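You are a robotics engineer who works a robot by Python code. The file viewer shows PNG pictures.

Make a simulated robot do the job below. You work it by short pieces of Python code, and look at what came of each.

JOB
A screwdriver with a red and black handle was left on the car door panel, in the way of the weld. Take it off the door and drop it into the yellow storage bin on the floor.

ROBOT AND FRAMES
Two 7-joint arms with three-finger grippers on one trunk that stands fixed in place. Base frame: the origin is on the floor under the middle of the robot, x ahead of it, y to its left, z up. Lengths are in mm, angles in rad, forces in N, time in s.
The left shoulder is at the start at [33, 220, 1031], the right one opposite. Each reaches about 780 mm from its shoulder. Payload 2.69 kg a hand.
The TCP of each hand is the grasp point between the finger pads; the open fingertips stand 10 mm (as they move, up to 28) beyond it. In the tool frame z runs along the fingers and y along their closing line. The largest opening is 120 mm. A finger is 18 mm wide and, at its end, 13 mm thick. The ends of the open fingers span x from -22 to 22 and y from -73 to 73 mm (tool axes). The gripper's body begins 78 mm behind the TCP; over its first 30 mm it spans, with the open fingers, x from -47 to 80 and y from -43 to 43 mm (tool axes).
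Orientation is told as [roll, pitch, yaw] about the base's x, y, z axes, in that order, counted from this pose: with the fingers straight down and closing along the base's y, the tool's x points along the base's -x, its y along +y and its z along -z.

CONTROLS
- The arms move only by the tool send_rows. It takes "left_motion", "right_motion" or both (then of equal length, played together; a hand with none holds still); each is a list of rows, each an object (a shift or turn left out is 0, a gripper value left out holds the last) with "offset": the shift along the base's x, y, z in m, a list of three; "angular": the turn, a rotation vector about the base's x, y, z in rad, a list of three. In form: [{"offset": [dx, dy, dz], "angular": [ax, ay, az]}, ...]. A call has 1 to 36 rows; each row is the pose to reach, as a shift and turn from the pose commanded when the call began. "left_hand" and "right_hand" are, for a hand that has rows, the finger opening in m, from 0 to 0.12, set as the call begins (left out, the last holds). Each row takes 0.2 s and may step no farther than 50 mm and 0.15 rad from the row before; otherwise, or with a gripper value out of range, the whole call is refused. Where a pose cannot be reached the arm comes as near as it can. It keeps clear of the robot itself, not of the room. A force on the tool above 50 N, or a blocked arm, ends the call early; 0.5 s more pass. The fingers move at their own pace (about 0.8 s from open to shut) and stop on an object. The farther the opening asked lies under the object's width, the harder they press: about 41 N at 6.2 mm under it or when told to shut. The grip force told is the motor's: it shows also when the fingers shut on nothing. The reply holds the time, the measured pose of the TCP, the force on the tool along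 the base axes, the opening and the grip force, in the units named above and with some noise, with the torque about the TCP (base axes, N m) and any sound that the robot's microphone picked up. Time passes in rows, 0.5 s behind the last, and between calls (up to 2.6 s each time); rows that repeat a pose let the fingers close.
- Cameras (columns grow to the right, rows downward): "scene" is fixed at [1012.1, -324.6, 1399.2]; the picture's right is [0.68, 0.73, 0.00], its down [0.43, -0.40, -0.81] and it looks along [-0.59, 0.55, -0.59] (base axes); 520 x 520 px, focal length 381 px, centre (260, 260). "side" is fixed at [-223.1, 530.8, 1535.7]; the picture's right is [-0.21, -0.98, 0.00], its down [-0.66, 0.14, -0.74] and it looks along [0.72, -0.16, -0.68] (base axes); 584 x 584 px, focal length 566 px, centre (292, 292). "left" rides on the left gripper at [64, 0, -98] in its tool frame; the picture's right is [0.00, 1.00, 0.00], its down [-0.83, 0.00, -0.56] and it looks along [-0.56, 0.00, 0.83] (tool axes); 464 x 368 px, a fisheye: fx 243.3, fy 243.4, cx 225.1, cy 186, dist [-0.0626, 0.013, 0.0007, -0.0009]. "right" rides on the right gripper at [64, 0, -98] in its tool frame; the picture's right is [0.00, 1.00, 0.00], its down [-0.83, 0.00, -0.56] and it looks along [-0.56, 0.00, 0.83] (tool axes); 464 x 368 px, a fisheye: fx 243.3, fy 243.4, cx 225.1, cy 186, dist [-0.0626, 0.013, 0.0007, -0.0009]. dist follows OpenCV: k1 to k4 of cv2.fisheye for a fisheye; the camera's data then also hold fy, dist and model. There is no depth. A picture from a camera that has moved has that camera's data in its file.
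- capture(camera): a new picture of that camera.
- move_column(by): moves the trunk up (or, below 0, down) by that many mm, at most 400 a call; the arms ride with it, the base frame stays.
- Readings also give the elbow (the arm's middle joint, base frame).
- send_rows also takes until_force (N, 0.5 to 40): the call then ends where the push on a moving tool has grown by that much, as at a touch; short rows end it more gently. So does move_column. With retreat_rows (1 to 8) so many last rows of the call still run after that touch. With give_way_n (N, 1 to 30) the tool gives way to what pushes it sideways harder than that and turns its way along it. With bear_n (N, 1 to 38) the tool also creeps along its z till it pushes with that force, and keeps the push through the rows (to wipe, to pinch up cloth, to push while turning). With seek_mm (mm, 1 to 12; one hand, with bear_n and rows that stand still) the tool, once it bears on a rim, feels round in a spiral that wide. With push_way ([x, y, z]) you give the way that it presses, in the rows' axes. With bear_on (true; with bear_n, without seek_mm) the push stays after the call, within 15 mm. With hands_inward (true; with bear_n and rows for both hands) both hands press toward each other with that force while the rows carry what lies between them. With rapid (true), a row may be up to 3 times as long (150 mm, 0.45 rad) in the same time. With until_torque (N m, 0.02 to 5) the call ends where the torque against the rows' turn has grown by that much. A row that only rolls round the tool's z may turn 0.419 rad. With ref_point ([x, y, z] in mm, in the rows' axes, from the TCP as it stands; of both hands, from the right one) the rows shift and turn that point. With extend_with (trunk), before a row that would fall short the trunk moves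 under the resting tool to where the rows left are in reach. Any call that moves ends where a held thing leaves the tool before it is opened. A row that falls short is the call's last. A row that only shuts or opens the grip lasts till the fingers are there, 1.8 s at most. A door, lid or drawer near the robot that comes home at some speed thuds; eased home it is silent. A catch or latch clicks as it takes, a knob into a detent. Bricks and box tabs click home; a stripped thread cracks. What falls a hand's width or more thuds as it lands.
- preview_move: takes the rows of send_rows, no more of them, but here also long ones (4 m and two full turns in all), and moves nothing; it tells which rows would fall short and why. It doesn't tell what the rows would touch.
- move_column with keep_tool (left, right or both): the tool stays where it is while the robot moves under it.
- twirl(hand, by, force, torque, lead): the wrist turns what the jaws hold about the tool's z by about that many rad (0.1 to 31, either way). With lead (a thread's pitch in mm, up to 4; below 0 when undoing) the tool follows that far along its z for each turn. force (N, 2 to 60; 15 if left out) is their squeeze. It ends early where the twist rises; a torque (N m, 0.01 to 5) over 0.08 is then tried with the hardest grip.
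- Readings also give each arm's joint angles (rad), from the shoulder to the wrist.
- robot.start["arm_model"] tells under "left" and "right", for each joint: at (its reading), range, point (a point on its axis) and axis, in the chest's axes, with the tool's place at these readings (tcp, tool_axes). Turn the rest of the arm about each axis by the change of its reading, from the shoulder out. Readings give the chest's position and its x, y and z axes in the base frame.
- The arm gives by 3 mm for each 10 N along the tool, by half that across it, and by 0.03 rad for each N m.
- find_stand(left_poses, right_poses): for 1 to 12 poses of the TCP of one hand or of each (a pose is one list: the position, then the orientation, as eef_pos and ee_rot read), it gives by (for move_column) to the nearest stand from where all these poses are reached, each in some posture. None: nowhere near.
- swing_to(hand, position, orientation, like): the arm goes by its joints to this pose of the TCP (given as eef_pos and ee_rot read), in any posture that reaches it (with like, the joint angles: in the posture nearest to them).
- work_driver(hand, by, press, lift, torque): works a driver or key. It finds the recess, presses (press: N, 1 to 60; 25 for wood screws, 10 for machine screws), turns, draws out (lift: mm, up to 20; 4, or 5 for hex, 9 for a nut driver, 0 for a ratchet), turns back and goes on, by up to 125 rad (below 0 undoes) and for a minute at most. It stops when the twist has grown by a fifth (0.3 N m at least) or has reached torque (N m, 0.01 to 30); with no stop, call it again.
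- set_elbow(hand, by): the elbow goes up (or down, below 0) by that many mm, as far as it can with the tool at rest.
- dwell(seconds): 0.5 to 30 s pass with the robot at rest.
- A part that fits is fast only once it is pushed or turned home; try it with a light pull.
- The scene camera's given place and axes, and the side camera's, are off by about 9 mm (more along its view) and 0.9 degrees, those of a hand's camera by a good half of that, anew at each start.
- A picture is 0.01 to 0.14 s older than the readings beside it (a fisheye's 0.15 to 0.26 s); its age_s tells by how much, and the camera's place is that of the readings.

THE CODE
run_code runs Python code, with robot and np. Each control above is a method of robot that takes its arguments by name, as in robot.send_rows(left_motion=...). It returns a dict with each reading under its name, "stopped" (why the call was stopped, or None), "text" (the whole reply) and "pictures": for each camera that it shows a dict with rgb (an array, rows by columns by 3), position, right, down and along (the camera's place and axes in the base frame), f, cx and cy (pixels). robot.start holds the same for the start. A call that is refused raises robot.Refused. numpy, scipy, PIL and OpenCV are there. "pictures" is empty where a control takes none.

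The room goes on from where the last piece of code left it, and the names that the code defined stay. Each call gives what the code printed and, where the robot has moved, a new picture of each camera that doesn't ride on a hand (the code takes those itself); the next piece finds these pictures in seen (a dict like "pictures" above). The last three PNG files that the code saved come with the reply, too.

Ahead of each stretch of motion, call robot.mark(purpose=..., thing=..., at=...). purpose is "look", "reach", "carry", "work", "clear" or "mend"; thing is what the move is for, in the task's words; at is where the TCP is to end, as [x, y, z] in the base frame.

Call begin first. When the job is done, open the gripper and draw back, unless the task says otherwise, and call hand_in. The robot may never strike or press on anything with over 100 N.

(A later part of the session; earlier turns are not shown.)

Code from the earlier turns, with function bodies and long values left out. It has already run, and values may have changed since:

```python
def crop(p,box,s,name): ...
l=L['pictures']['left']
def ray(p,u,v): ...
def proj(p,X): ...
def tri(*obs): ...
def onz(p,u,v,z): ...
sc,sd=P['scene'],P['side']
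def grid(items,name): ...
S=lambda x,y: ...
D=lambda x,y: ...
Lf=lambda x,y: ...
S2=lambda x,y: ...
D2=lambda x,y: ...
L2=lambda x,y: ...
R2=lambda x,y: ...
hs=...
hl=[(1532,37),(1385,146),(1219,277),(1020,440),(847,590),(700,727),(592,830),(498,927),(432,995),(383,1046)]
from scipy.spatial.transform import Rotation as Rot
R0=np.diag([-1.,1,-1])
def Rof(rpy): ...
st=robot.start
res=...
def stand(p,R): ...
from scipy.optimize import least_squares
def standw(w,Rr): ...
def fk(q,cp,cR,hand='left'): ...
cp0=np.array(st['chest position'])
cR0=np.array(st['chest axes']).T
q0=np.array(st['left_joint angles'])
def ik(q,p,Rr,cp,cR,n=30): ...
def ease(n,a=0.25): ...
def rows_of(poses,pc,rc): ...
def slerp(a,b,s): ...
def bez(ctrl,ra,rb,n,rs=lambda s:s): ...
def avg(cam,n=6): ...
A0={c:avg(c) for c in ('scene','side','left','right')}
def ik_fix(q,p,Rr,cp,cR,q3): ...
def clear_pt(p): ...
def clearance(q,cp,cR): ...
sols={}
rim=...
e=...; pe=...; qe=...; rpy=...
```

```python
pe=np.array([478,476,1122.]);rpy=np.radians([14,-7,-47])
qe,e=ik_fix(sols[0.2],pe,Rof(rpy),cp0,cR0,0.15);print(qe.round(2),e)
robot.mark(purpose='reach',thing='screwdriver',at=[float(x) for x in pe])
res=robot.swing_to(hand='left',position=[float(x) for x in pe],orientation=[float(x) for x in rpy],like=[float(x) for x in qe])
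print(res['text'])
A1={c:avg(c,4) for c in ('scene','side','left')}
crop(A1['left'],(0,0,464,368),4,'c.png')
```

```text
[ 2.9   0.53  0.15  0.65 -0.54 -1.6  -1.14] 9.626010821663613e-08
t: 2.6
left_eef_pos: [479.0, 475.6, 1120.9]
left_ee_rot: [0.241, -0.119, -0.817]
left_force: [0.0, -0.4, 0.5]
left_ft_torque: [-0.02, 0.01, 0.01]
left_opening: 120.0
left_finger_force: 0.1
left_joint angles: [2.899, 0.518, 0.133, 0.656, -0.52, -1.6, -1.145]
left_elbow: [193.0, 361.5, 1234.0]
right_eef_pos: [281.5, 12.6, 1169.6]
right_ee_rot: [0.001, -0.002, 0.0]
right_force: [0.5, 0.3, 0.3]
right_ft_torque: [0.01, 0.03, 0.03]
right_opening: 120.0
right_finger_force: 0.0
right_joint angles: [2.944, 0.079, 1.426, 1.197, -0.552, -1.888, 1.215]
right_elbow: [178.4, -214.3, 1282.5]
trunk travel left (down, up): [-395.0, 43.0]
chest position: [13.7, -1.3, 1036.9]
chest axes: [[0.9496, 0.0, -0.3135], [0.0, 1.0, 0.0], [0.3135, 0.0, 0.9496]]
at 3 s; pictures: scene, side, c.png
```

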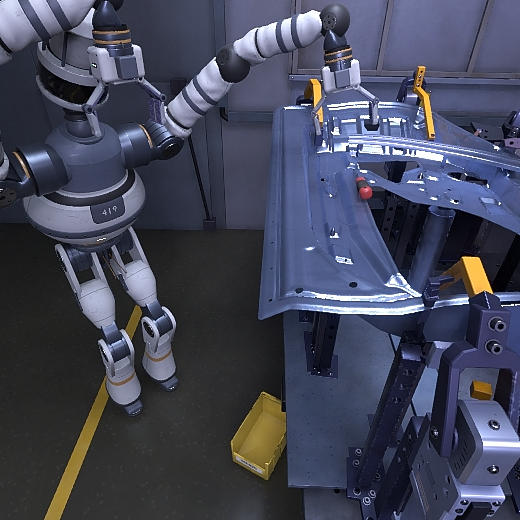

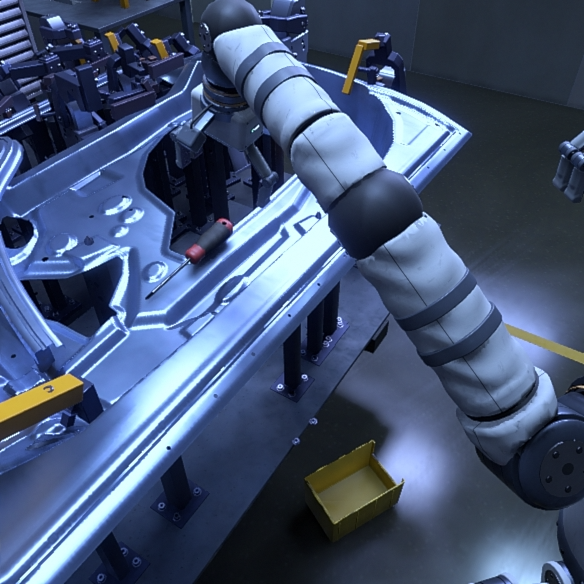

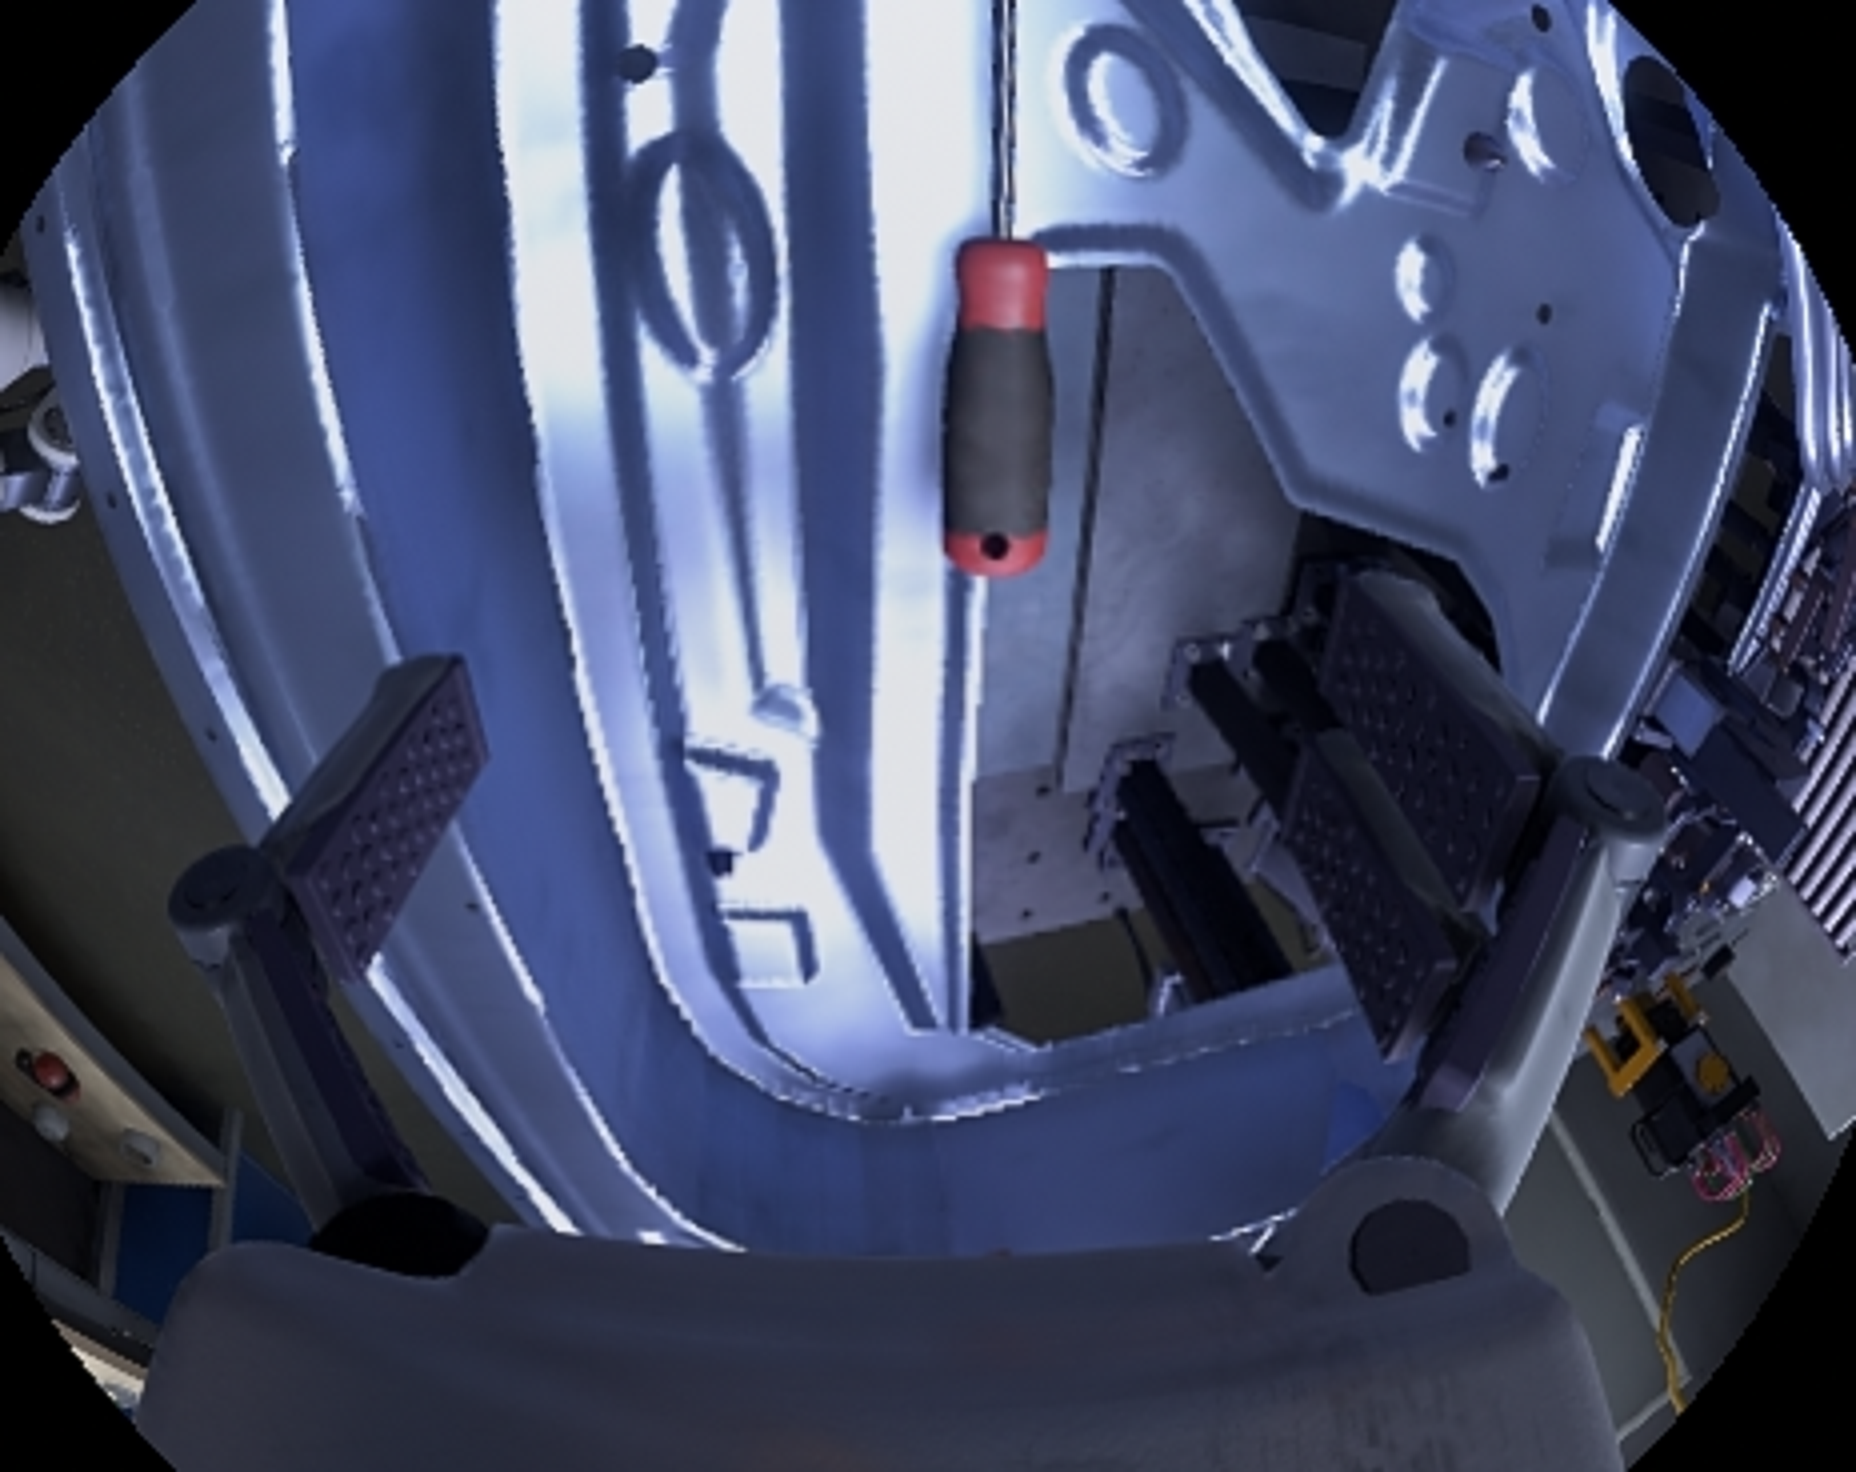

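```python
l0=A0['left'];l1=A1['left'];M=lambda x,y:(l1,x/4,y/4)
Lf=lambda x,y:(l0,245+x/9,185+y/9)
print('hole',tri(S(407,426),D(657,196),Lf(243,532),M(994,546)),tri(Lf(243,532),M(994,546)))
print('collar',tri(D(458,412),Lf(520,308),S(365,372),M(1002,288)),tri(Lf(520,308),M(1002,288)))
print('door hole',tri((l0,1208/4,631/4),M(638,63),(sc,967/3,539/3)),tri((l0,1208/4,631/4),M(638,63)))
print('cut corner1',tri(Lf(632,380),M(1160,268),D(277,375)),'corner2',tri(Lf(480,677),M(1295,505),D(317,128)))
print('small hole',tri(M(1544,314),(sd,274/3,650/3)))
for v,a,b in ((280,957,1048),(400,945,1054),(450,944,1052),(520,944,1048)):
    pa,pb=onz(*M(a,v),969),onz(*M(b,v),969);o,da=ray(*M(a,v));_,db=ray(*M(b,v));c=onz(*M((a+b)/2,v),969)
    print(v,c,round(np.linalg.norm(c-o)*np.linalg.norm(da-db),1))
print(onz(*M(1004,0),962),onz(*M(1003,238),968),onz(*M(995,570),970))
grid([(A1['scene'],(300,40,400,210),8),(l1,(215,40,295,160),10)],'c.png')
T=Rof(res['left_ee_rot']).as_matrix()@R0;t=np.array(res['left_eef_pos'])
for a in ((0,-66,10),(-13,66,10),(13,66,10)):print(a,(proj(sc,t+T@np.array(a))-[300,40])*8,proj(sd,t+T@np.array(a)))
for a in ((9,-60,10),(-9,-60,10),(22,60,10),(4,60,10),(-4,60,10),(-22,60,10)):print(a,proj(l1,t+T@np.array(a))*4)
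```

```text
hole (array([554.1, 476.4, 986.1]), [6.7, 0.5, 0.7, 7.3]) (array([567.3, 479. , 975.4]), [1.8, 1.8])
collar (array([506.8, 530.2, 969.5]), [2.6, 2.1, 7.3, 8.7]) (array([518.8, 535.7, 958.4]), [2.5, 2.5])
door hole (array([395.2, 514.9, 940.8]), [3.0, 9.6, 10.3]) (array([402.4, 520.6, 928.2]), [2.4, 2.4])
cut corner1 (array([552.3, 573.6, 949.3]), [3.1, 2.9, 2.7]) corner2 (array([659.9, 558.9, 948.7]), [2.8, 4.8, 4.8])
small hole (array([686.5, 706. , 945.7]), [3.4, 3.4])
280 [514.4 534.8 969. ] 23.9
400 [539.7 509.9 969. ] 30.1
450 [550.8 499.1 969. ] 30.5
520 [567.2 483.2 969. ] 30.6
[459.  592.3 962. ] [506.2 543.2 968. ] [579.1 471.4 970. ]
(0, -66, 10) [190.75346185 765.96643151] [260.61099339 202.60244808]
(-13, 66, 10) [639.64851736 673.92057364] [192.99806967 152.8505774 ]
(13, 66, 10) [621.54064821 658.83753684] [181.13597012 162.13696751]
(9, -60, 10) [447.11237603 641.30359689]
(-9, -60, 10) [475.35805292 749.95298632]
(22, 60, 10) [1346.0132873   548.70727612]
(4, 60, 10) [1321.13297012  668.4626189 ]
(-4, 60, 10) [1309.5230669   717.48750696]
(-22, 60, 10) [1283.17394156  817.79308355]
at 3 s; pictures: c.png
```

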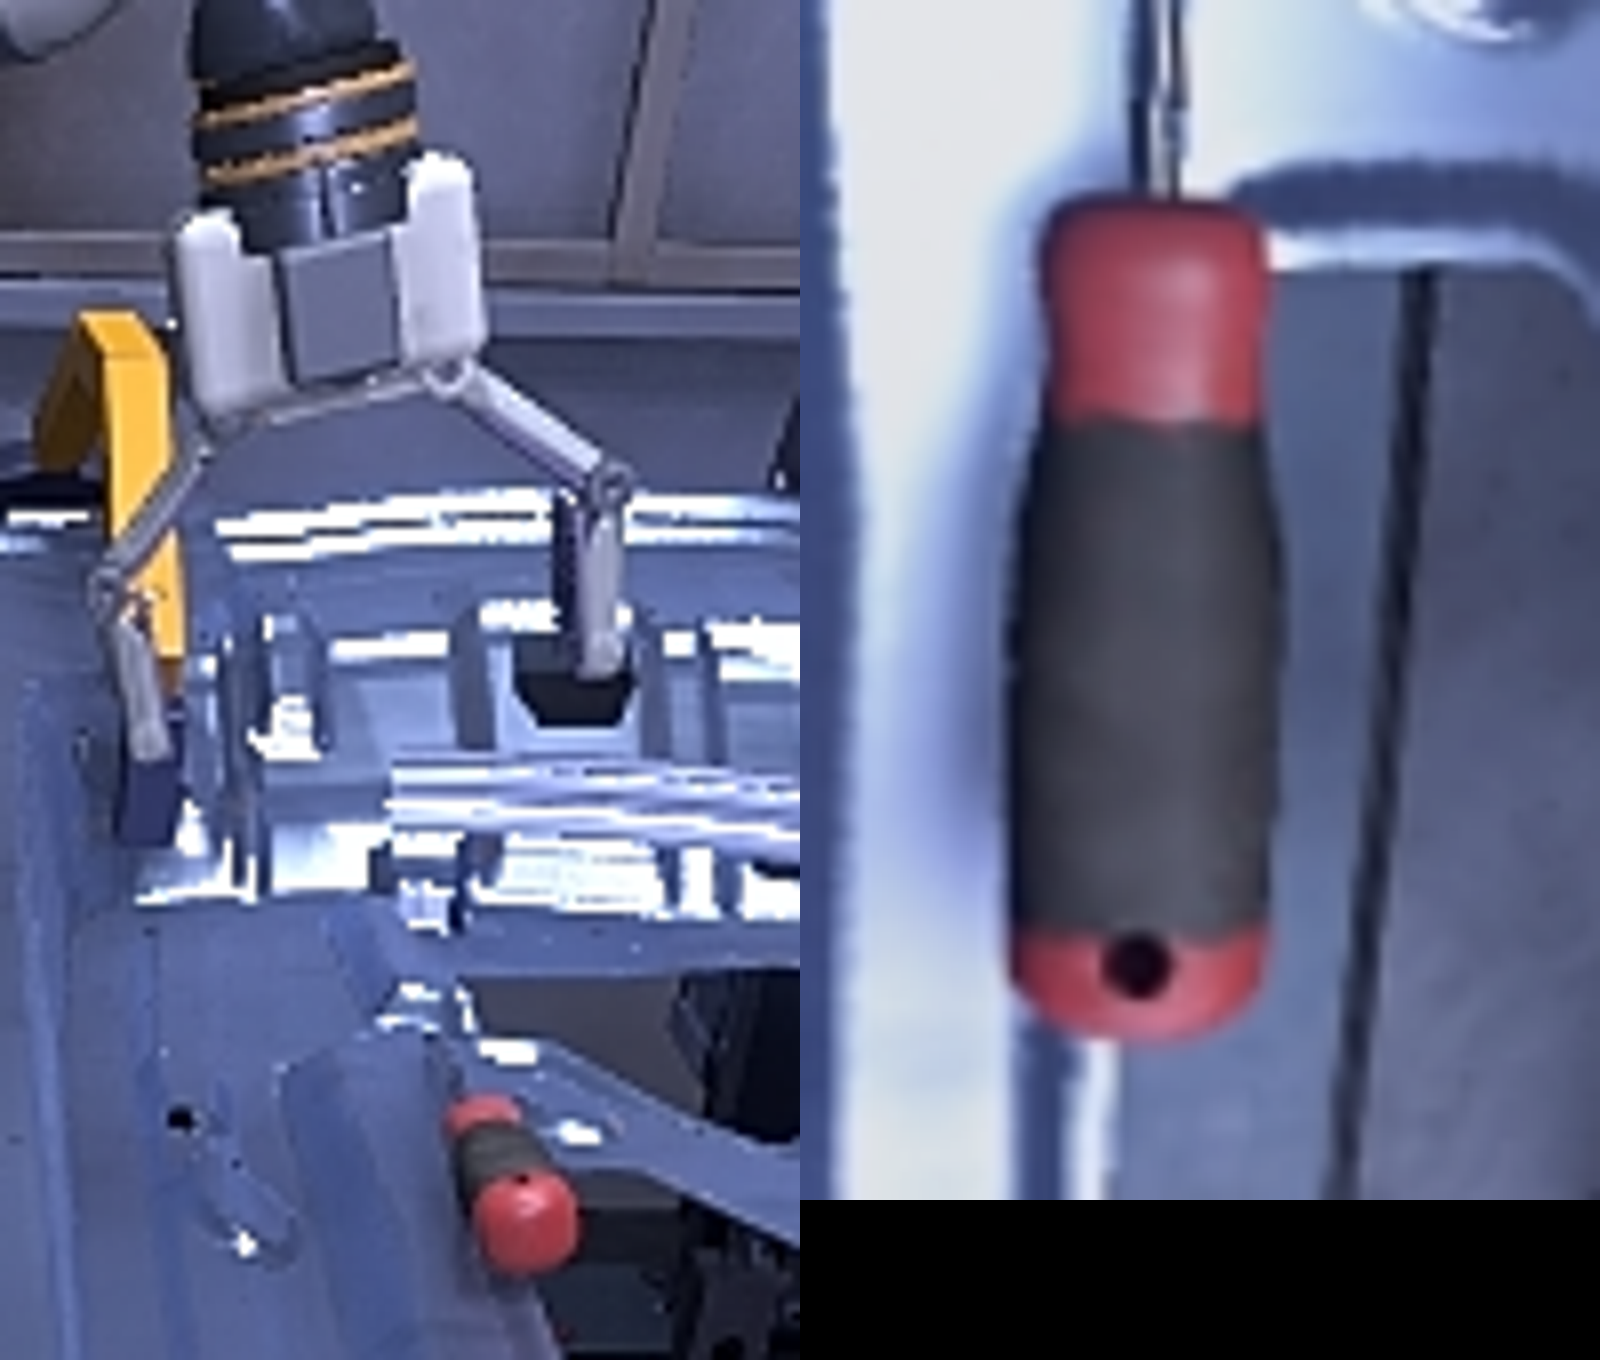

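```python
grid([(A0['scene'],(230,55,300,105),10),(A0['scene'],(75,90,175,145),10)],'a.png')
grid([(A0['side'],(240,170,290,240),10),(A0['side'],(360,150,410,220),10),(A1['side'],(165,120,285,220),8)],'b.png')
for h in ('left','right'):
    T=Rof(st[h+'_ee_rot']).as_matrix()@R0;t=np.array(st[h+'_eef_pos'])
    for a in ((0,-66,10),(-13,66,10),(13,66,10)):print(h,a,proj(sc,t+T@np.array(a)).round(1),proj(sd,t+T@np.array(a)).round(1))
crop(A0['scene'],(250,100,520,330),6,'c.png')
```

```text
left (0, -66, 10) [248.1  93.6] [377.5 199.9]
left (-13, 66, 10) [289.7  86.2] [259.1 207.8]
left (13, 66, 10) [282.4  84.6] [263.4 221.4]
right (0, -66, 10) [100.2 139.2] [661.6 180.5]
right (-13, 66, 10) [164.4 126.1] [560.8 187.1]
right (13, 66, 10) [157.8 123.4] [572.8 198.5]
at 3 s; pictures: a.png, b.png, c.png
```

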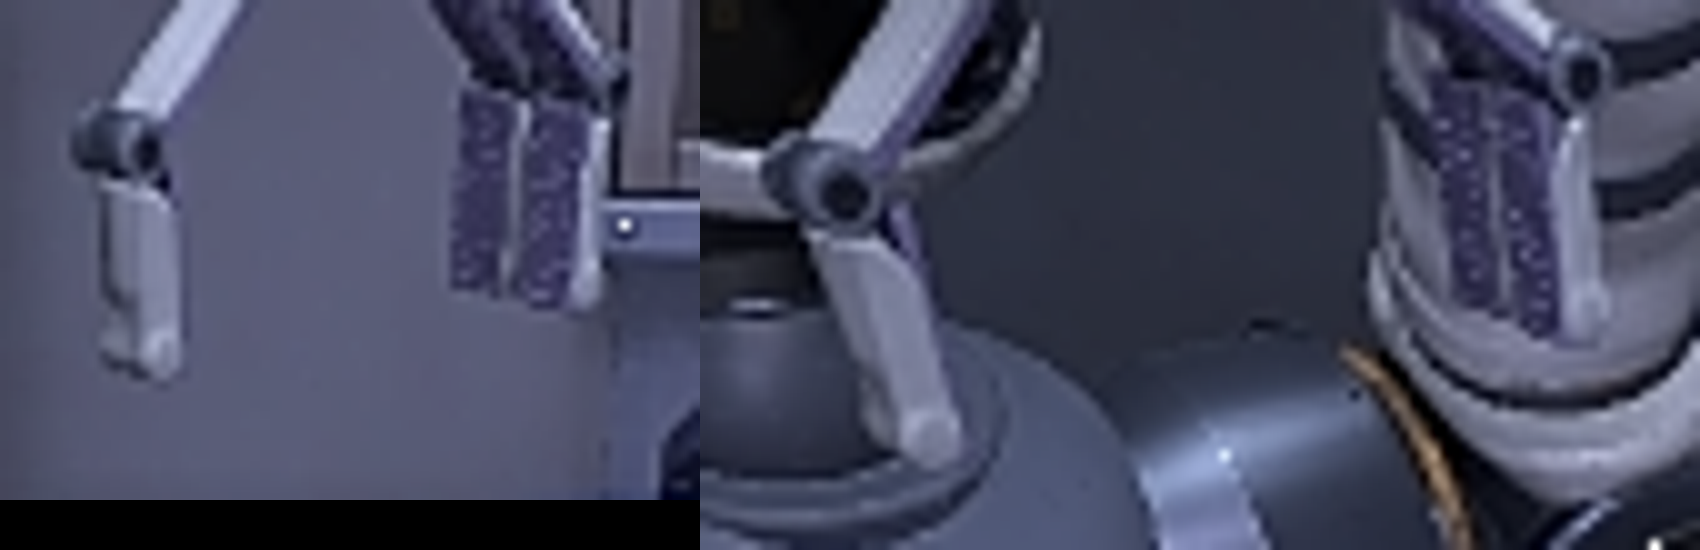

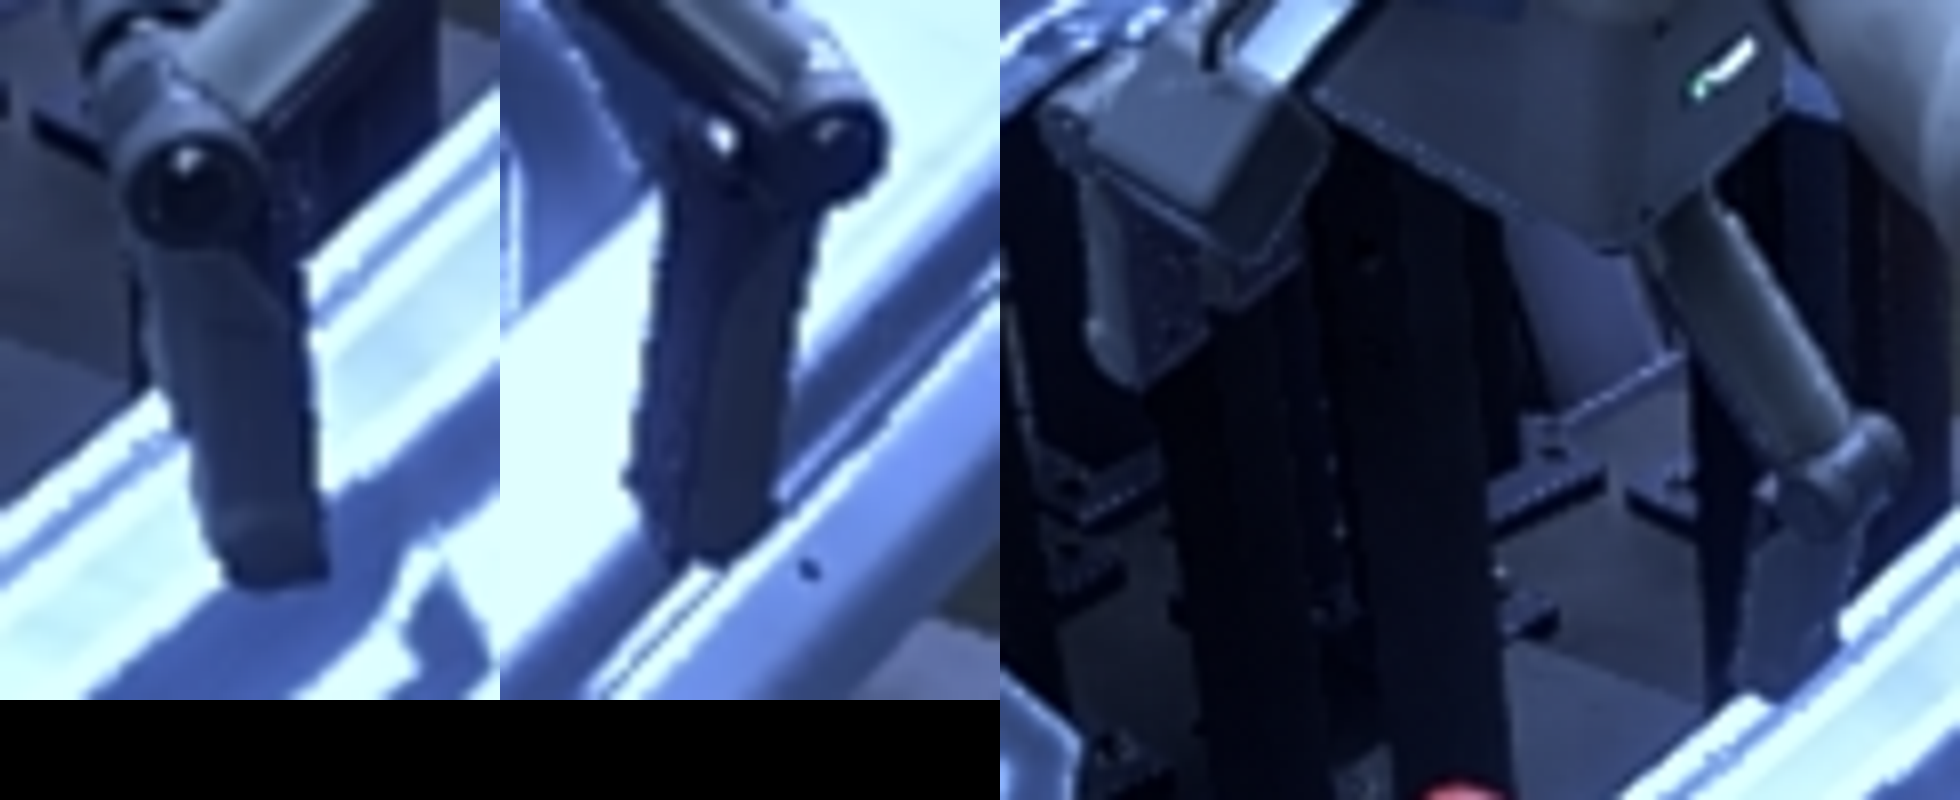

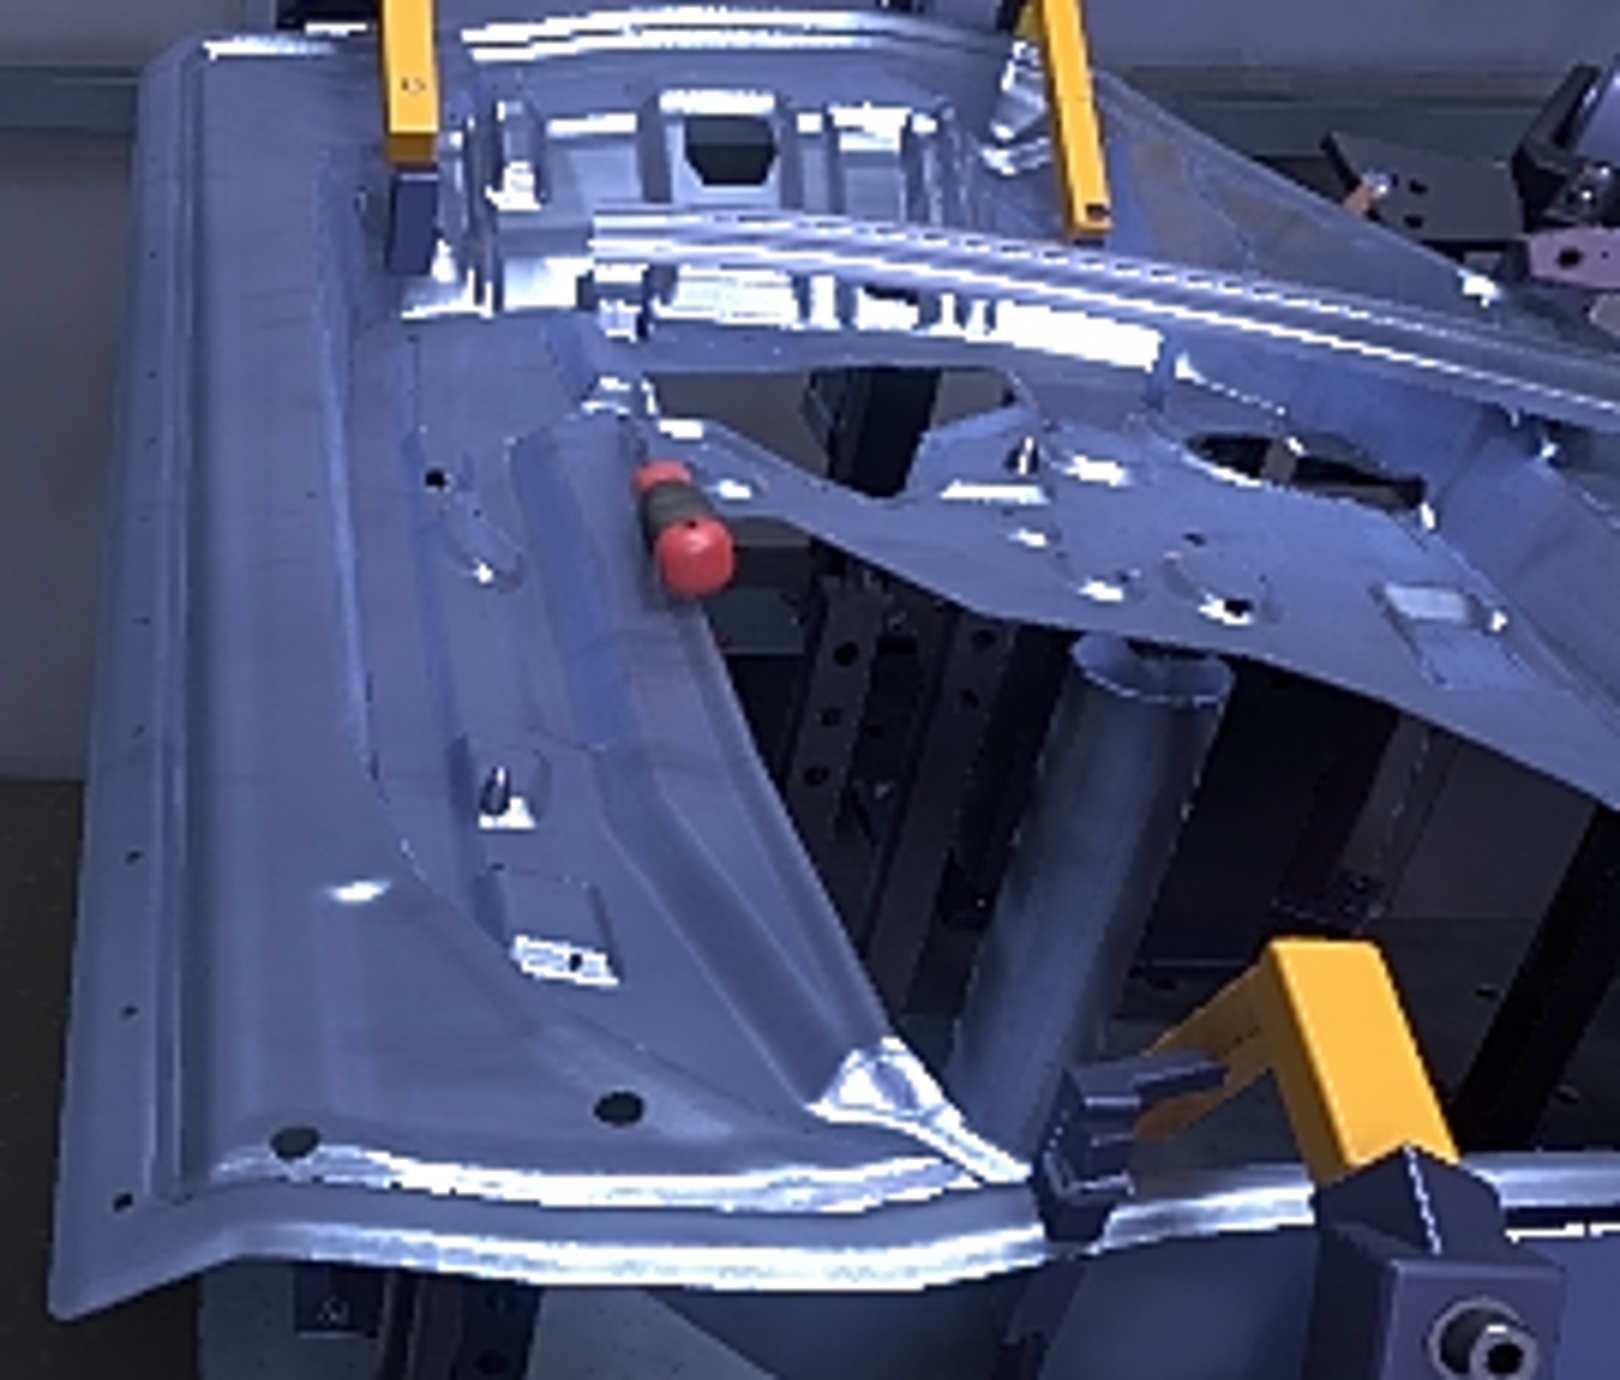

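```python
def pose(rs,h):return np.array(rs[h+'_eef_pos']),Rof(rs[h+'_ee_rot']).as_matrix()@R0
res1=res
views={'sc':(sc,0),'sd':(sd,1),'l0':(A0['left'],2),'l1':(A1['left'],2),'r0':(A0['right'],3)}
def corr(p,x):
    B=np.array([p['right'],p['down'],p['along']]).T;Bn=B@Rot.from_rotvec(x[3:]).as_matrix()
    o=dict(p);o['position']=p['position']+B@x[:3];o['right'],o['down'],o['along']=Bn.T;return o
W=lambda rs,h,a:pose(rs,h)[0]+pose(rs,h)[1]@np.array(a,float)
known=[('sc',W(st,'left',(-9,-66.5,4)),246,90.5,.7),('sc',W(st,'left',(-22,66.5,4)),288.7,83.8,.7),('sc',W(st,'left',(22,60,10)),275,83.8,.7),
('sc',W(st,'right',(-9,-66.5,4)),98.3,133.7,.7),('sc',W(st,'right',(-22,66.5,4)),163.8,121,.7),
('sc',W(res1,'left',(-9,-66.5,4)),319,132.75,.7),('sc',W(res1,'left',(-22,66.5,4)),375.25,122.25,.7),
('sd',W(st,'left',(22,60,10)),272.8,227.7,1.2),('sd',W(st,'left',(9,-60,10)),376.5,206.2,1.2),('sd',W(st,'left',(-9,-60,10)),372.2,198,1.2),
('sd',W(res1,'left',(22,60,10)),182.9,168.75,1.2),('sd',W(res1,'left',(4,60,10)),191.25,161.9,1.2)]
views['lt']=(dict(l,position=np.array([64,0,-98.]),right=np.array([0,1.,0]),down=np.array([-.8311,0,-.5561]),along=np.array([-.5561,0,.8311])),2)
views['rt']=(views['lt'][0],3)
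for a,u,v in (((9,-60,10),463,655),((-9,-60,10),490,757),((22,60,10),1342,575),((4,60,10),1318,687),((-4,60,10),1305,737),((-22,60,10),1280,830)):known.append(('lt',np.array(a,float),u/4,v/4,2.5))
for a,u,v in (((9,-60,10),398,620),((-9,-60,10),426,728),((22,60,10),1388,530),((4,60,10),1360,660),((-4,60,10),1343,718),((-22,60,10),1308,825)):known.append(('rt',np.array(a,float),u/4,v/4,2.5))
c6=lambda x,y:('sc',250+x/6,100+y/6);s3=lambda x,y:('sd',x/3,y/3);a4=lambda x,y:('l0',x/4,y/4);b4=lambda x,y:('l1',x/4,y/4);r4=lambda x,y:('r0',x/4,y/4)
nm=lambda n,o:(n,o[1],o[2])
feats={'hole':[nm('sc',S(407,426)),nm('sd',D(657,196)),nm('l0',Lf(243,532)),b4(995,546)],
'collar':[nm('sd',D(458,412)),nm('l0',Lf(520,308)),b4(1002,286)],
'dh':[a4(1208,631),b4(638,63),c6(435,479)],
'c1':[nm('l0',Lf(632,380)),b4(1160,268),nm('sd',D(277,375)),c6(770,518)],
'c2':[nm('l0',Lf(480,677)),b4(1295,505),nm('sd',D(317,128)),c6(985,612)],
'sh':[b4(1544,314),s3(274,650),c6(1194,540)],
'sh2':[b4(1498,471),c6(1238,606)],
'rimh':[a4(715,938),s3(997,640),b4(472,907)],
'big1':[c6(295,1142),s3(1311,373),r4(907,1275)],'big2':[c6(619,1108),s3(1195,339),r4(1008,1315)],
'plate':[s3(1257,812),('sc',864/3,1458/3),r4(840,857)],
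'bolt1':[s3(888,1324),a4(916,386),r4(1378,430)],'bolt2':[s3(939,1264),a4(858,433),r4(1327,467)],
'ph1':[s3(1201,723),r4(842,957)],'ph2':[s3(1244,671),r4(779,999)],
'line':[a4(186,551),r4(316,534)],
'bBN':[nm('sc',S2(422,97)),nm('sd',D2(1115,750)),nm('l0',L2(560,165)),nm('r0',R2(1385,195))],
'bBF':[nm('sd',D2(880,390)),nm('l0',L2(650,430)),nm('r0',R2(1458,478))],
'bFN':[nm('sc',S2(170,495)),nm('sd',D2(1675,410)),nm('l0',L2(135,315)),nm('r0',R2(912,310))],
'bFF':[nm('sc',S2(460,672)),nm('sd',D2(1420,82)),nm('l0',L2(250,575)),nm('r0',R2(1010,592))],
'e11':[s3(*hs[11]),c6(123,1201)],'e10':[s3(*hs[10]),c6(129,1011)],'e9':[s3(*hs[9]),c6(133,856),a4(*hl[9]),r4(1066,1136)],'e8':[s3(*hs[8]),c6(139,731),a4(*hl[8]),r4(1200,1065)],'e7':[s3(*hs[7]),c6(143,622),a4(*hl[7]),r4(1351,974)]}
for i in range(7):feats['e%d'%i]=[s3(*hs[i]),a4(*hl[i])]
def BA():
    names=list(feats);X0=np.array([tri(*[(views[v][0],a,b) for v,a,b in feats[n]])[0] for n in names])
    sig=np.array([[6,6,10,.01,.01,.01]]*2+[[3.5,3.5,6,.006,.006,.006]]*2)
    def f(x):
        C=x[:24].reshape(4,6)*sig;X=x[24:].reshape(-1,3);V={k:corr(p,C[i]) for k,(p,i) in views.items()}
        o=[x[:24]]
        for v,Xk,a,b,s in known:o.append((proj(V[v],Xk)-[a,b])/s)
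        for n,Xi in zip(names,X):
            for v,a,b in feats[n]:o.append((proj(V[v],Xi)-[a,b])/0.6)
        o.append([X[names.index('line')][2]/1])
        return np.concatenate(o)
    s=least_squares(f,np.r_[np.zeros(24),X0.ravel()],loss='soft_l1',f_scale=2,x_scale=np.r_[np.ones(24),5*np.ones(X0.size)],max_nfev=30)
    C=s.x[:24].reshape(4,6)*sig
    print('rms',np.sqrt(np.mean(s.fun**2)),np.abs(s.fun).max());print(s.x[:24].reshape(4,6).round(1))
    return C,dict(zip(names,s.x[24:].reshape(-1,3).round(1))),{k:corr(p,C[i]) for k,(p,i) in views.items()}
C,X,V=BA()
for n in X:print(n,X[n],[round(float(np.linalg.norm(proj(V[v],X[n])-[a,b])),1) for v,a,b in feats[n]])
```

```text
rms 0.5959688488898883 2.4447081324357596
[[ 0.7  0.  -1.5 -0.9  1.  -1.1]
 [-0.3  0.1 -0.8  0.1 -0.2  0.7]
 [ 0.3 -0.8 -0.9 -1.7 -1.  -0.4]
 [ 0.7  0.3  2.  -0.1  0.5 -0.7]]
hole [563.5 479.5 982.3] [0.4, 0.1, 0.7, 0.2]
collar [516.3 535.1 962.9] [0.5, 0.6, 0.2]
dh [400.3 520.  933.9] [0.7, 0.6, 0.6]
c1 [551.7 575.2 952.6] [0.7, 0.4, 0.5, 1.2]
c2 [662.6 560.9 950.7] [0.3, 0.7, 1.5, 0.6]
sh [688.2 709.6 947. ] [0.2, 0.2, 0.2]
sh2 [733.1 650.1 951.1] [0.1, 0.2]
rimh [ 494.5  311.1 1021.7] [0.2, 0.4, 0.1]
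big1 [ 746.3   22.9 1022.6] [0.5, 0.4, 0.2]
big2 [ 798.8   86.6 1030.2] [0.0, 0.2, 0.2]
plate [814.9 -36.4 570.5] [0.6, 0.3, 0.3]
bolt1 [382.7 396.4 568.8] [0.1, 0.4, 0.2]
bolt2 [419.  352.7 571.7] [0.1, 0.1, 0.1]
ph1 [960.7 -39.1 561. ] [0.2, 0.2]
ph2 [1032.7 -111.   559.5] [0.1, 0.2]
line [ 675.3 -913.8    0. ] [0.1, 0.1]
bBN [404.6 292.1 125.6] [0.3, 0.3, 0.5, 0.1]
bBF [542.1 336.3 129.4] [0.6, 0.9, 1.1]
bFN [474.1  76.  129.1] [0.6, 0.1, 0.3, 1.5]
bFF [614.5 119.6 129.9] [1.0, 0.0, 1.2, 0.5]
e11 [ 723.4  -16.9 1010.8] [0.0, 0.0]
e10 [ 667.6   39.9 1010.5] [0.2, 0.2]
e9 [ 612.2   96.4 1010.4] [0.1, 0.2, 0.4, 0.0]
e8 [ 560.   150.4 1010.6] [0.0, 0.4, 0.3, 0.2]
e7 [ 505.4  206.6 1010.9] [0.3, 0.5, 0.3, 0.5]
e0 [ 127.6  593.6 1010.1] [0.1, 0.1]
e1 [ 184.8  535.7 1010.3] [0.0, 0.1]
e2 [ 238.   482.6 1010.5] [0.2, 0.1]
e3 [ 294.6  424.3 1010.3] [0.3, 0.3]
e4 [ 345.9  370.8 1010.5] [0.3, 0.3]
e5 [ 398.7  316.5 1010.6] [0.3, 0.3]
e6 [ 448.2  264.8 1009.4] [0.0, 0.0]
at 3 s; pictures: none, as the robot has not moved
```

```python
M=lambda x,y:(V['l1'],x/4,y/4)
for v,a,b,z in ((280,957,1048,963),(400,945,1054,965),(450,944,1052,966),(520,944,1048,967)):
    o,da=ray(*M(a,v));_,db=ray(*M(b,v));c=onz(*M((a+b)/2,v),z)
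    print(v,c,round(np.linalg.norm(c-o)*np.linalg.norm(da-db),1))
cv=lambda n,o:(V[n],o[1],o[2])
print('tip',tri(cv('sd',D(110,725)),cv('sc',S(303,265))),onz(*cv('sd',D(110,725)),953))
print('root',tri(cv('sd',D(418,448)),cv('l0',Lf(562,274)),M(1003,240)))
print('butt ball',tri(cv('sc',S(413,477)),M(996,530),cv('l0',Lf(243,515)),cv('sd',D(657,222))))
print('butt end',onz(*M(995,574),967))
print('mid',tri(cv('sd',D(590,290)),M(998,440),cv('l0',Lf(350,440))))
print('band edge',onz(*M(883,440),951),onz(*cv('sd',D(600,500)),951),onz(*M(795,440),936),onz(*cv('sd',D(700,510)),936))
```

```text
280 [515.3 536.5 963. ] 24.7
400 [540.4 510.7 965. ] 30.9
450 [551.3 499.6 966. ] 31.3
520 [567.5 483.3 967. ] 31.3
tip (array([436. , 618.2, 951.9]), [0.8, 0.8]) [435.7 618.5 953. ]
root (array([507.9, 544.8, 960.5]), [0.4, 0.6, 0.2])
butt ball (array([569. , 480.4, 970.1]), [1.1, 1.2, 1.0, 0.9])
butt end [581.6 470.  967. ]
mid (array([545.9, 500.9, 970.8]), [1.8, 1.3, 0.6])
band edge [529.6 477.8 951. ] [490.5 505.2 951. ] [514.7 458.3 936. ] [499.8 481.7 936. ]
at 3 s; pictures: none, as the robot has not moved
```

```python
H=np.array([546,504,966.5]);Rg=Rof(np.radians([14,-7,-46]));Tg=Rg.as_matrix()@R0;zg=Tg[:,2]
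g=H-21.5*zg;pre=g-26*zg
pc=np.array(res['left_eef_pos']);rc=Rof(res['left_ee_rot'])
path=bez([pc,pre-45*zg+[-4,-3,0],pre],rc,Rg,8)
pv=robot.preview_move(left_motion=rows_of(path+[(g,Rg)],pc,rc));print(pv['text'],g,pre)
if pv['every row is in reach']:
    robot.mark(purpose='reach',thing='screwdriver',at=[float(x) for x in g])
    res=robot.send_rows(left_motion=rows_of(path,pc,rc),left_hand=0.054)
    show(res);res2=res
    A2={c:avg(c,4) for c in ('scene','side','left')}
    crop(A2['left'],(0,0,464,368),4,'c.png')
    grid([(A2['scene'],(325,120,405,210),10),(A2['side'],(150,160,270,280),8)],'b.png')
```

```text
every row is in reach [540.4924113  502.21567975 987.20586071] [ 533.83207148  500.05789711 1012.24550623]
at 3 s; pictures: scene, side
```

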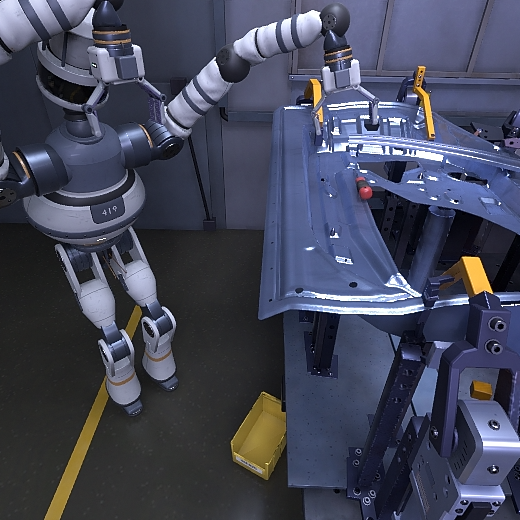

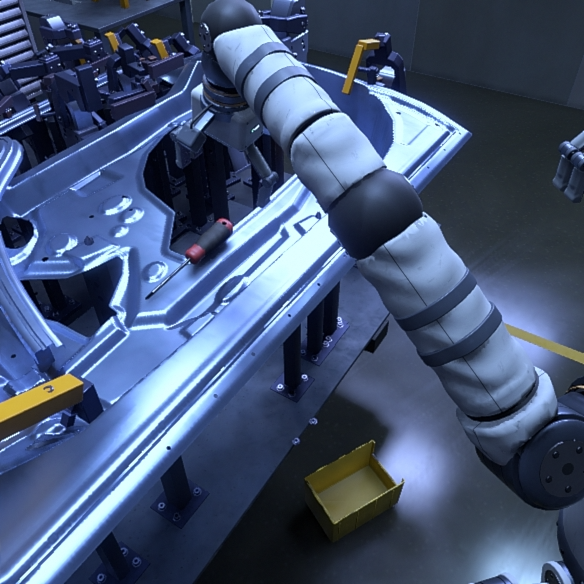

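```python
ok=lambda pv:'every row is in reach' in pv['text']
assert ok(pv)
robot.mark(purpose='reach',thing='screwdriver',at=[float(x) for x in g])
res=robot.send_rows(left_motion=rows_of(path,pc,rc),left_hand=0.054)
show(res);res2=res
A2={c:avg(c,4) for c in ('scene','side','left')}
crop(A2['left'],(0,0,464,368),4,'c.png')
grid([(A2['scene'],(325,120,405,210),10),(A2['side'],(150,160,270,280),8)],'b.png')
```

```text
Traceback (most recent call last):
  File "code20", line 6, in <module>
    show(res);res2=res
    ^^^^
NameError: name 'show' is not defined
at 5 s; pictures: scene, side
```

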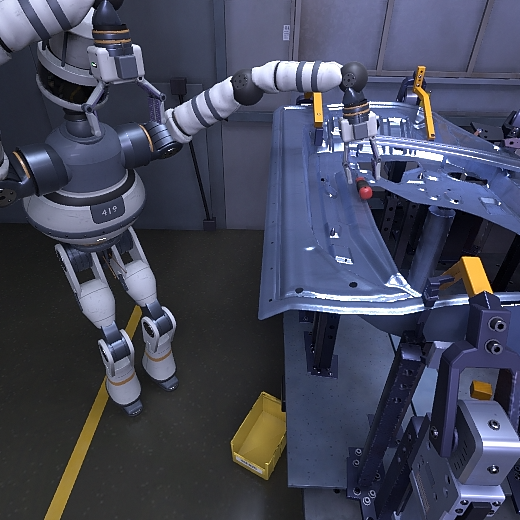

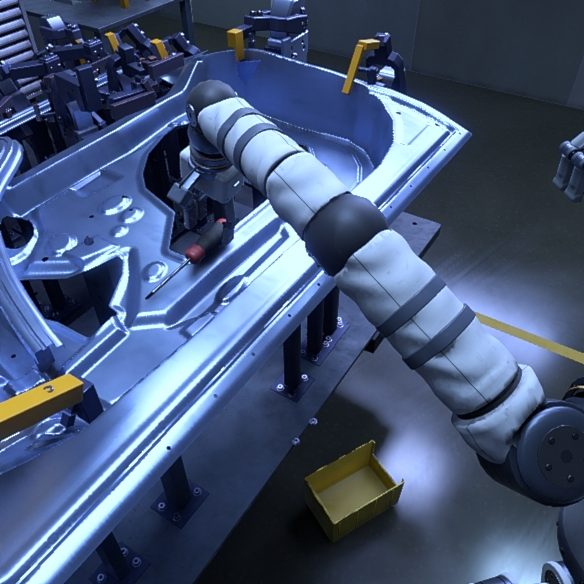

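```python
print(res['text']);res2=res
A2={c:avg(c,4) for c in ('scene','side','left')}
crop(A2['left'],(0,0,464,368),4,'c.png')
grid([(A2['scene'],(325,120,405,210),10),(A2['side'],(150,160,270,280),8)],'b.png')
print(ik(np.array(res1['left_joint angles']),pre,Rg,cp0,cR0)[0].round(3))
```

```text
t: 4.6
left_eef_pos: [531.2, 501.0, 1012.5]
left_ee_rot: [0.245, -0.127, -0.81]
left_force: [0.5, 0.6, 0.0]
left_ft_torque: [0.02, -0.01, 0.01]
left_opening: 54.0
left_finger_force: 0.0
left_joint angles: [2.646, 0.574, 0.157, 0.634, -0.483, -1.37, -1.164]
left_elbow: [229.7, 374.7, 1180.1]
right_eef_pos: [281.0, 12.6, 1170.1]
right_ee_rot: [0.001, -0.002, 0.0]
right_force: [0.6, 0.0, -0.4]
right_ft_torque: [0.0, 0.05, -0.02]
right_opening: 120.0
right_finger_force: 0.1
right_joint angles: [2.946, 0.079, 1.426, 1.197, -0.552, -1.888, 1.215]
right_elbow: [178.4, -214.3, 1282.5]
left joints allow a turn about the tool's z of: [1.92, -4.363]
trunk travel left (down, up): [-395.0, 43.0]
chest position: [13.0, 1.2, 1037.3]
chest axes: [[0.9497, 0.0, -0.3131], [0.0, 1.0, 0.0], [0.3131, 0.0, 0.9497]]
[ 2.626  0.57   0.174  0.598 -0.492 -1.389 -1.162]
at 5 s; pictures: c.png, b.png
```

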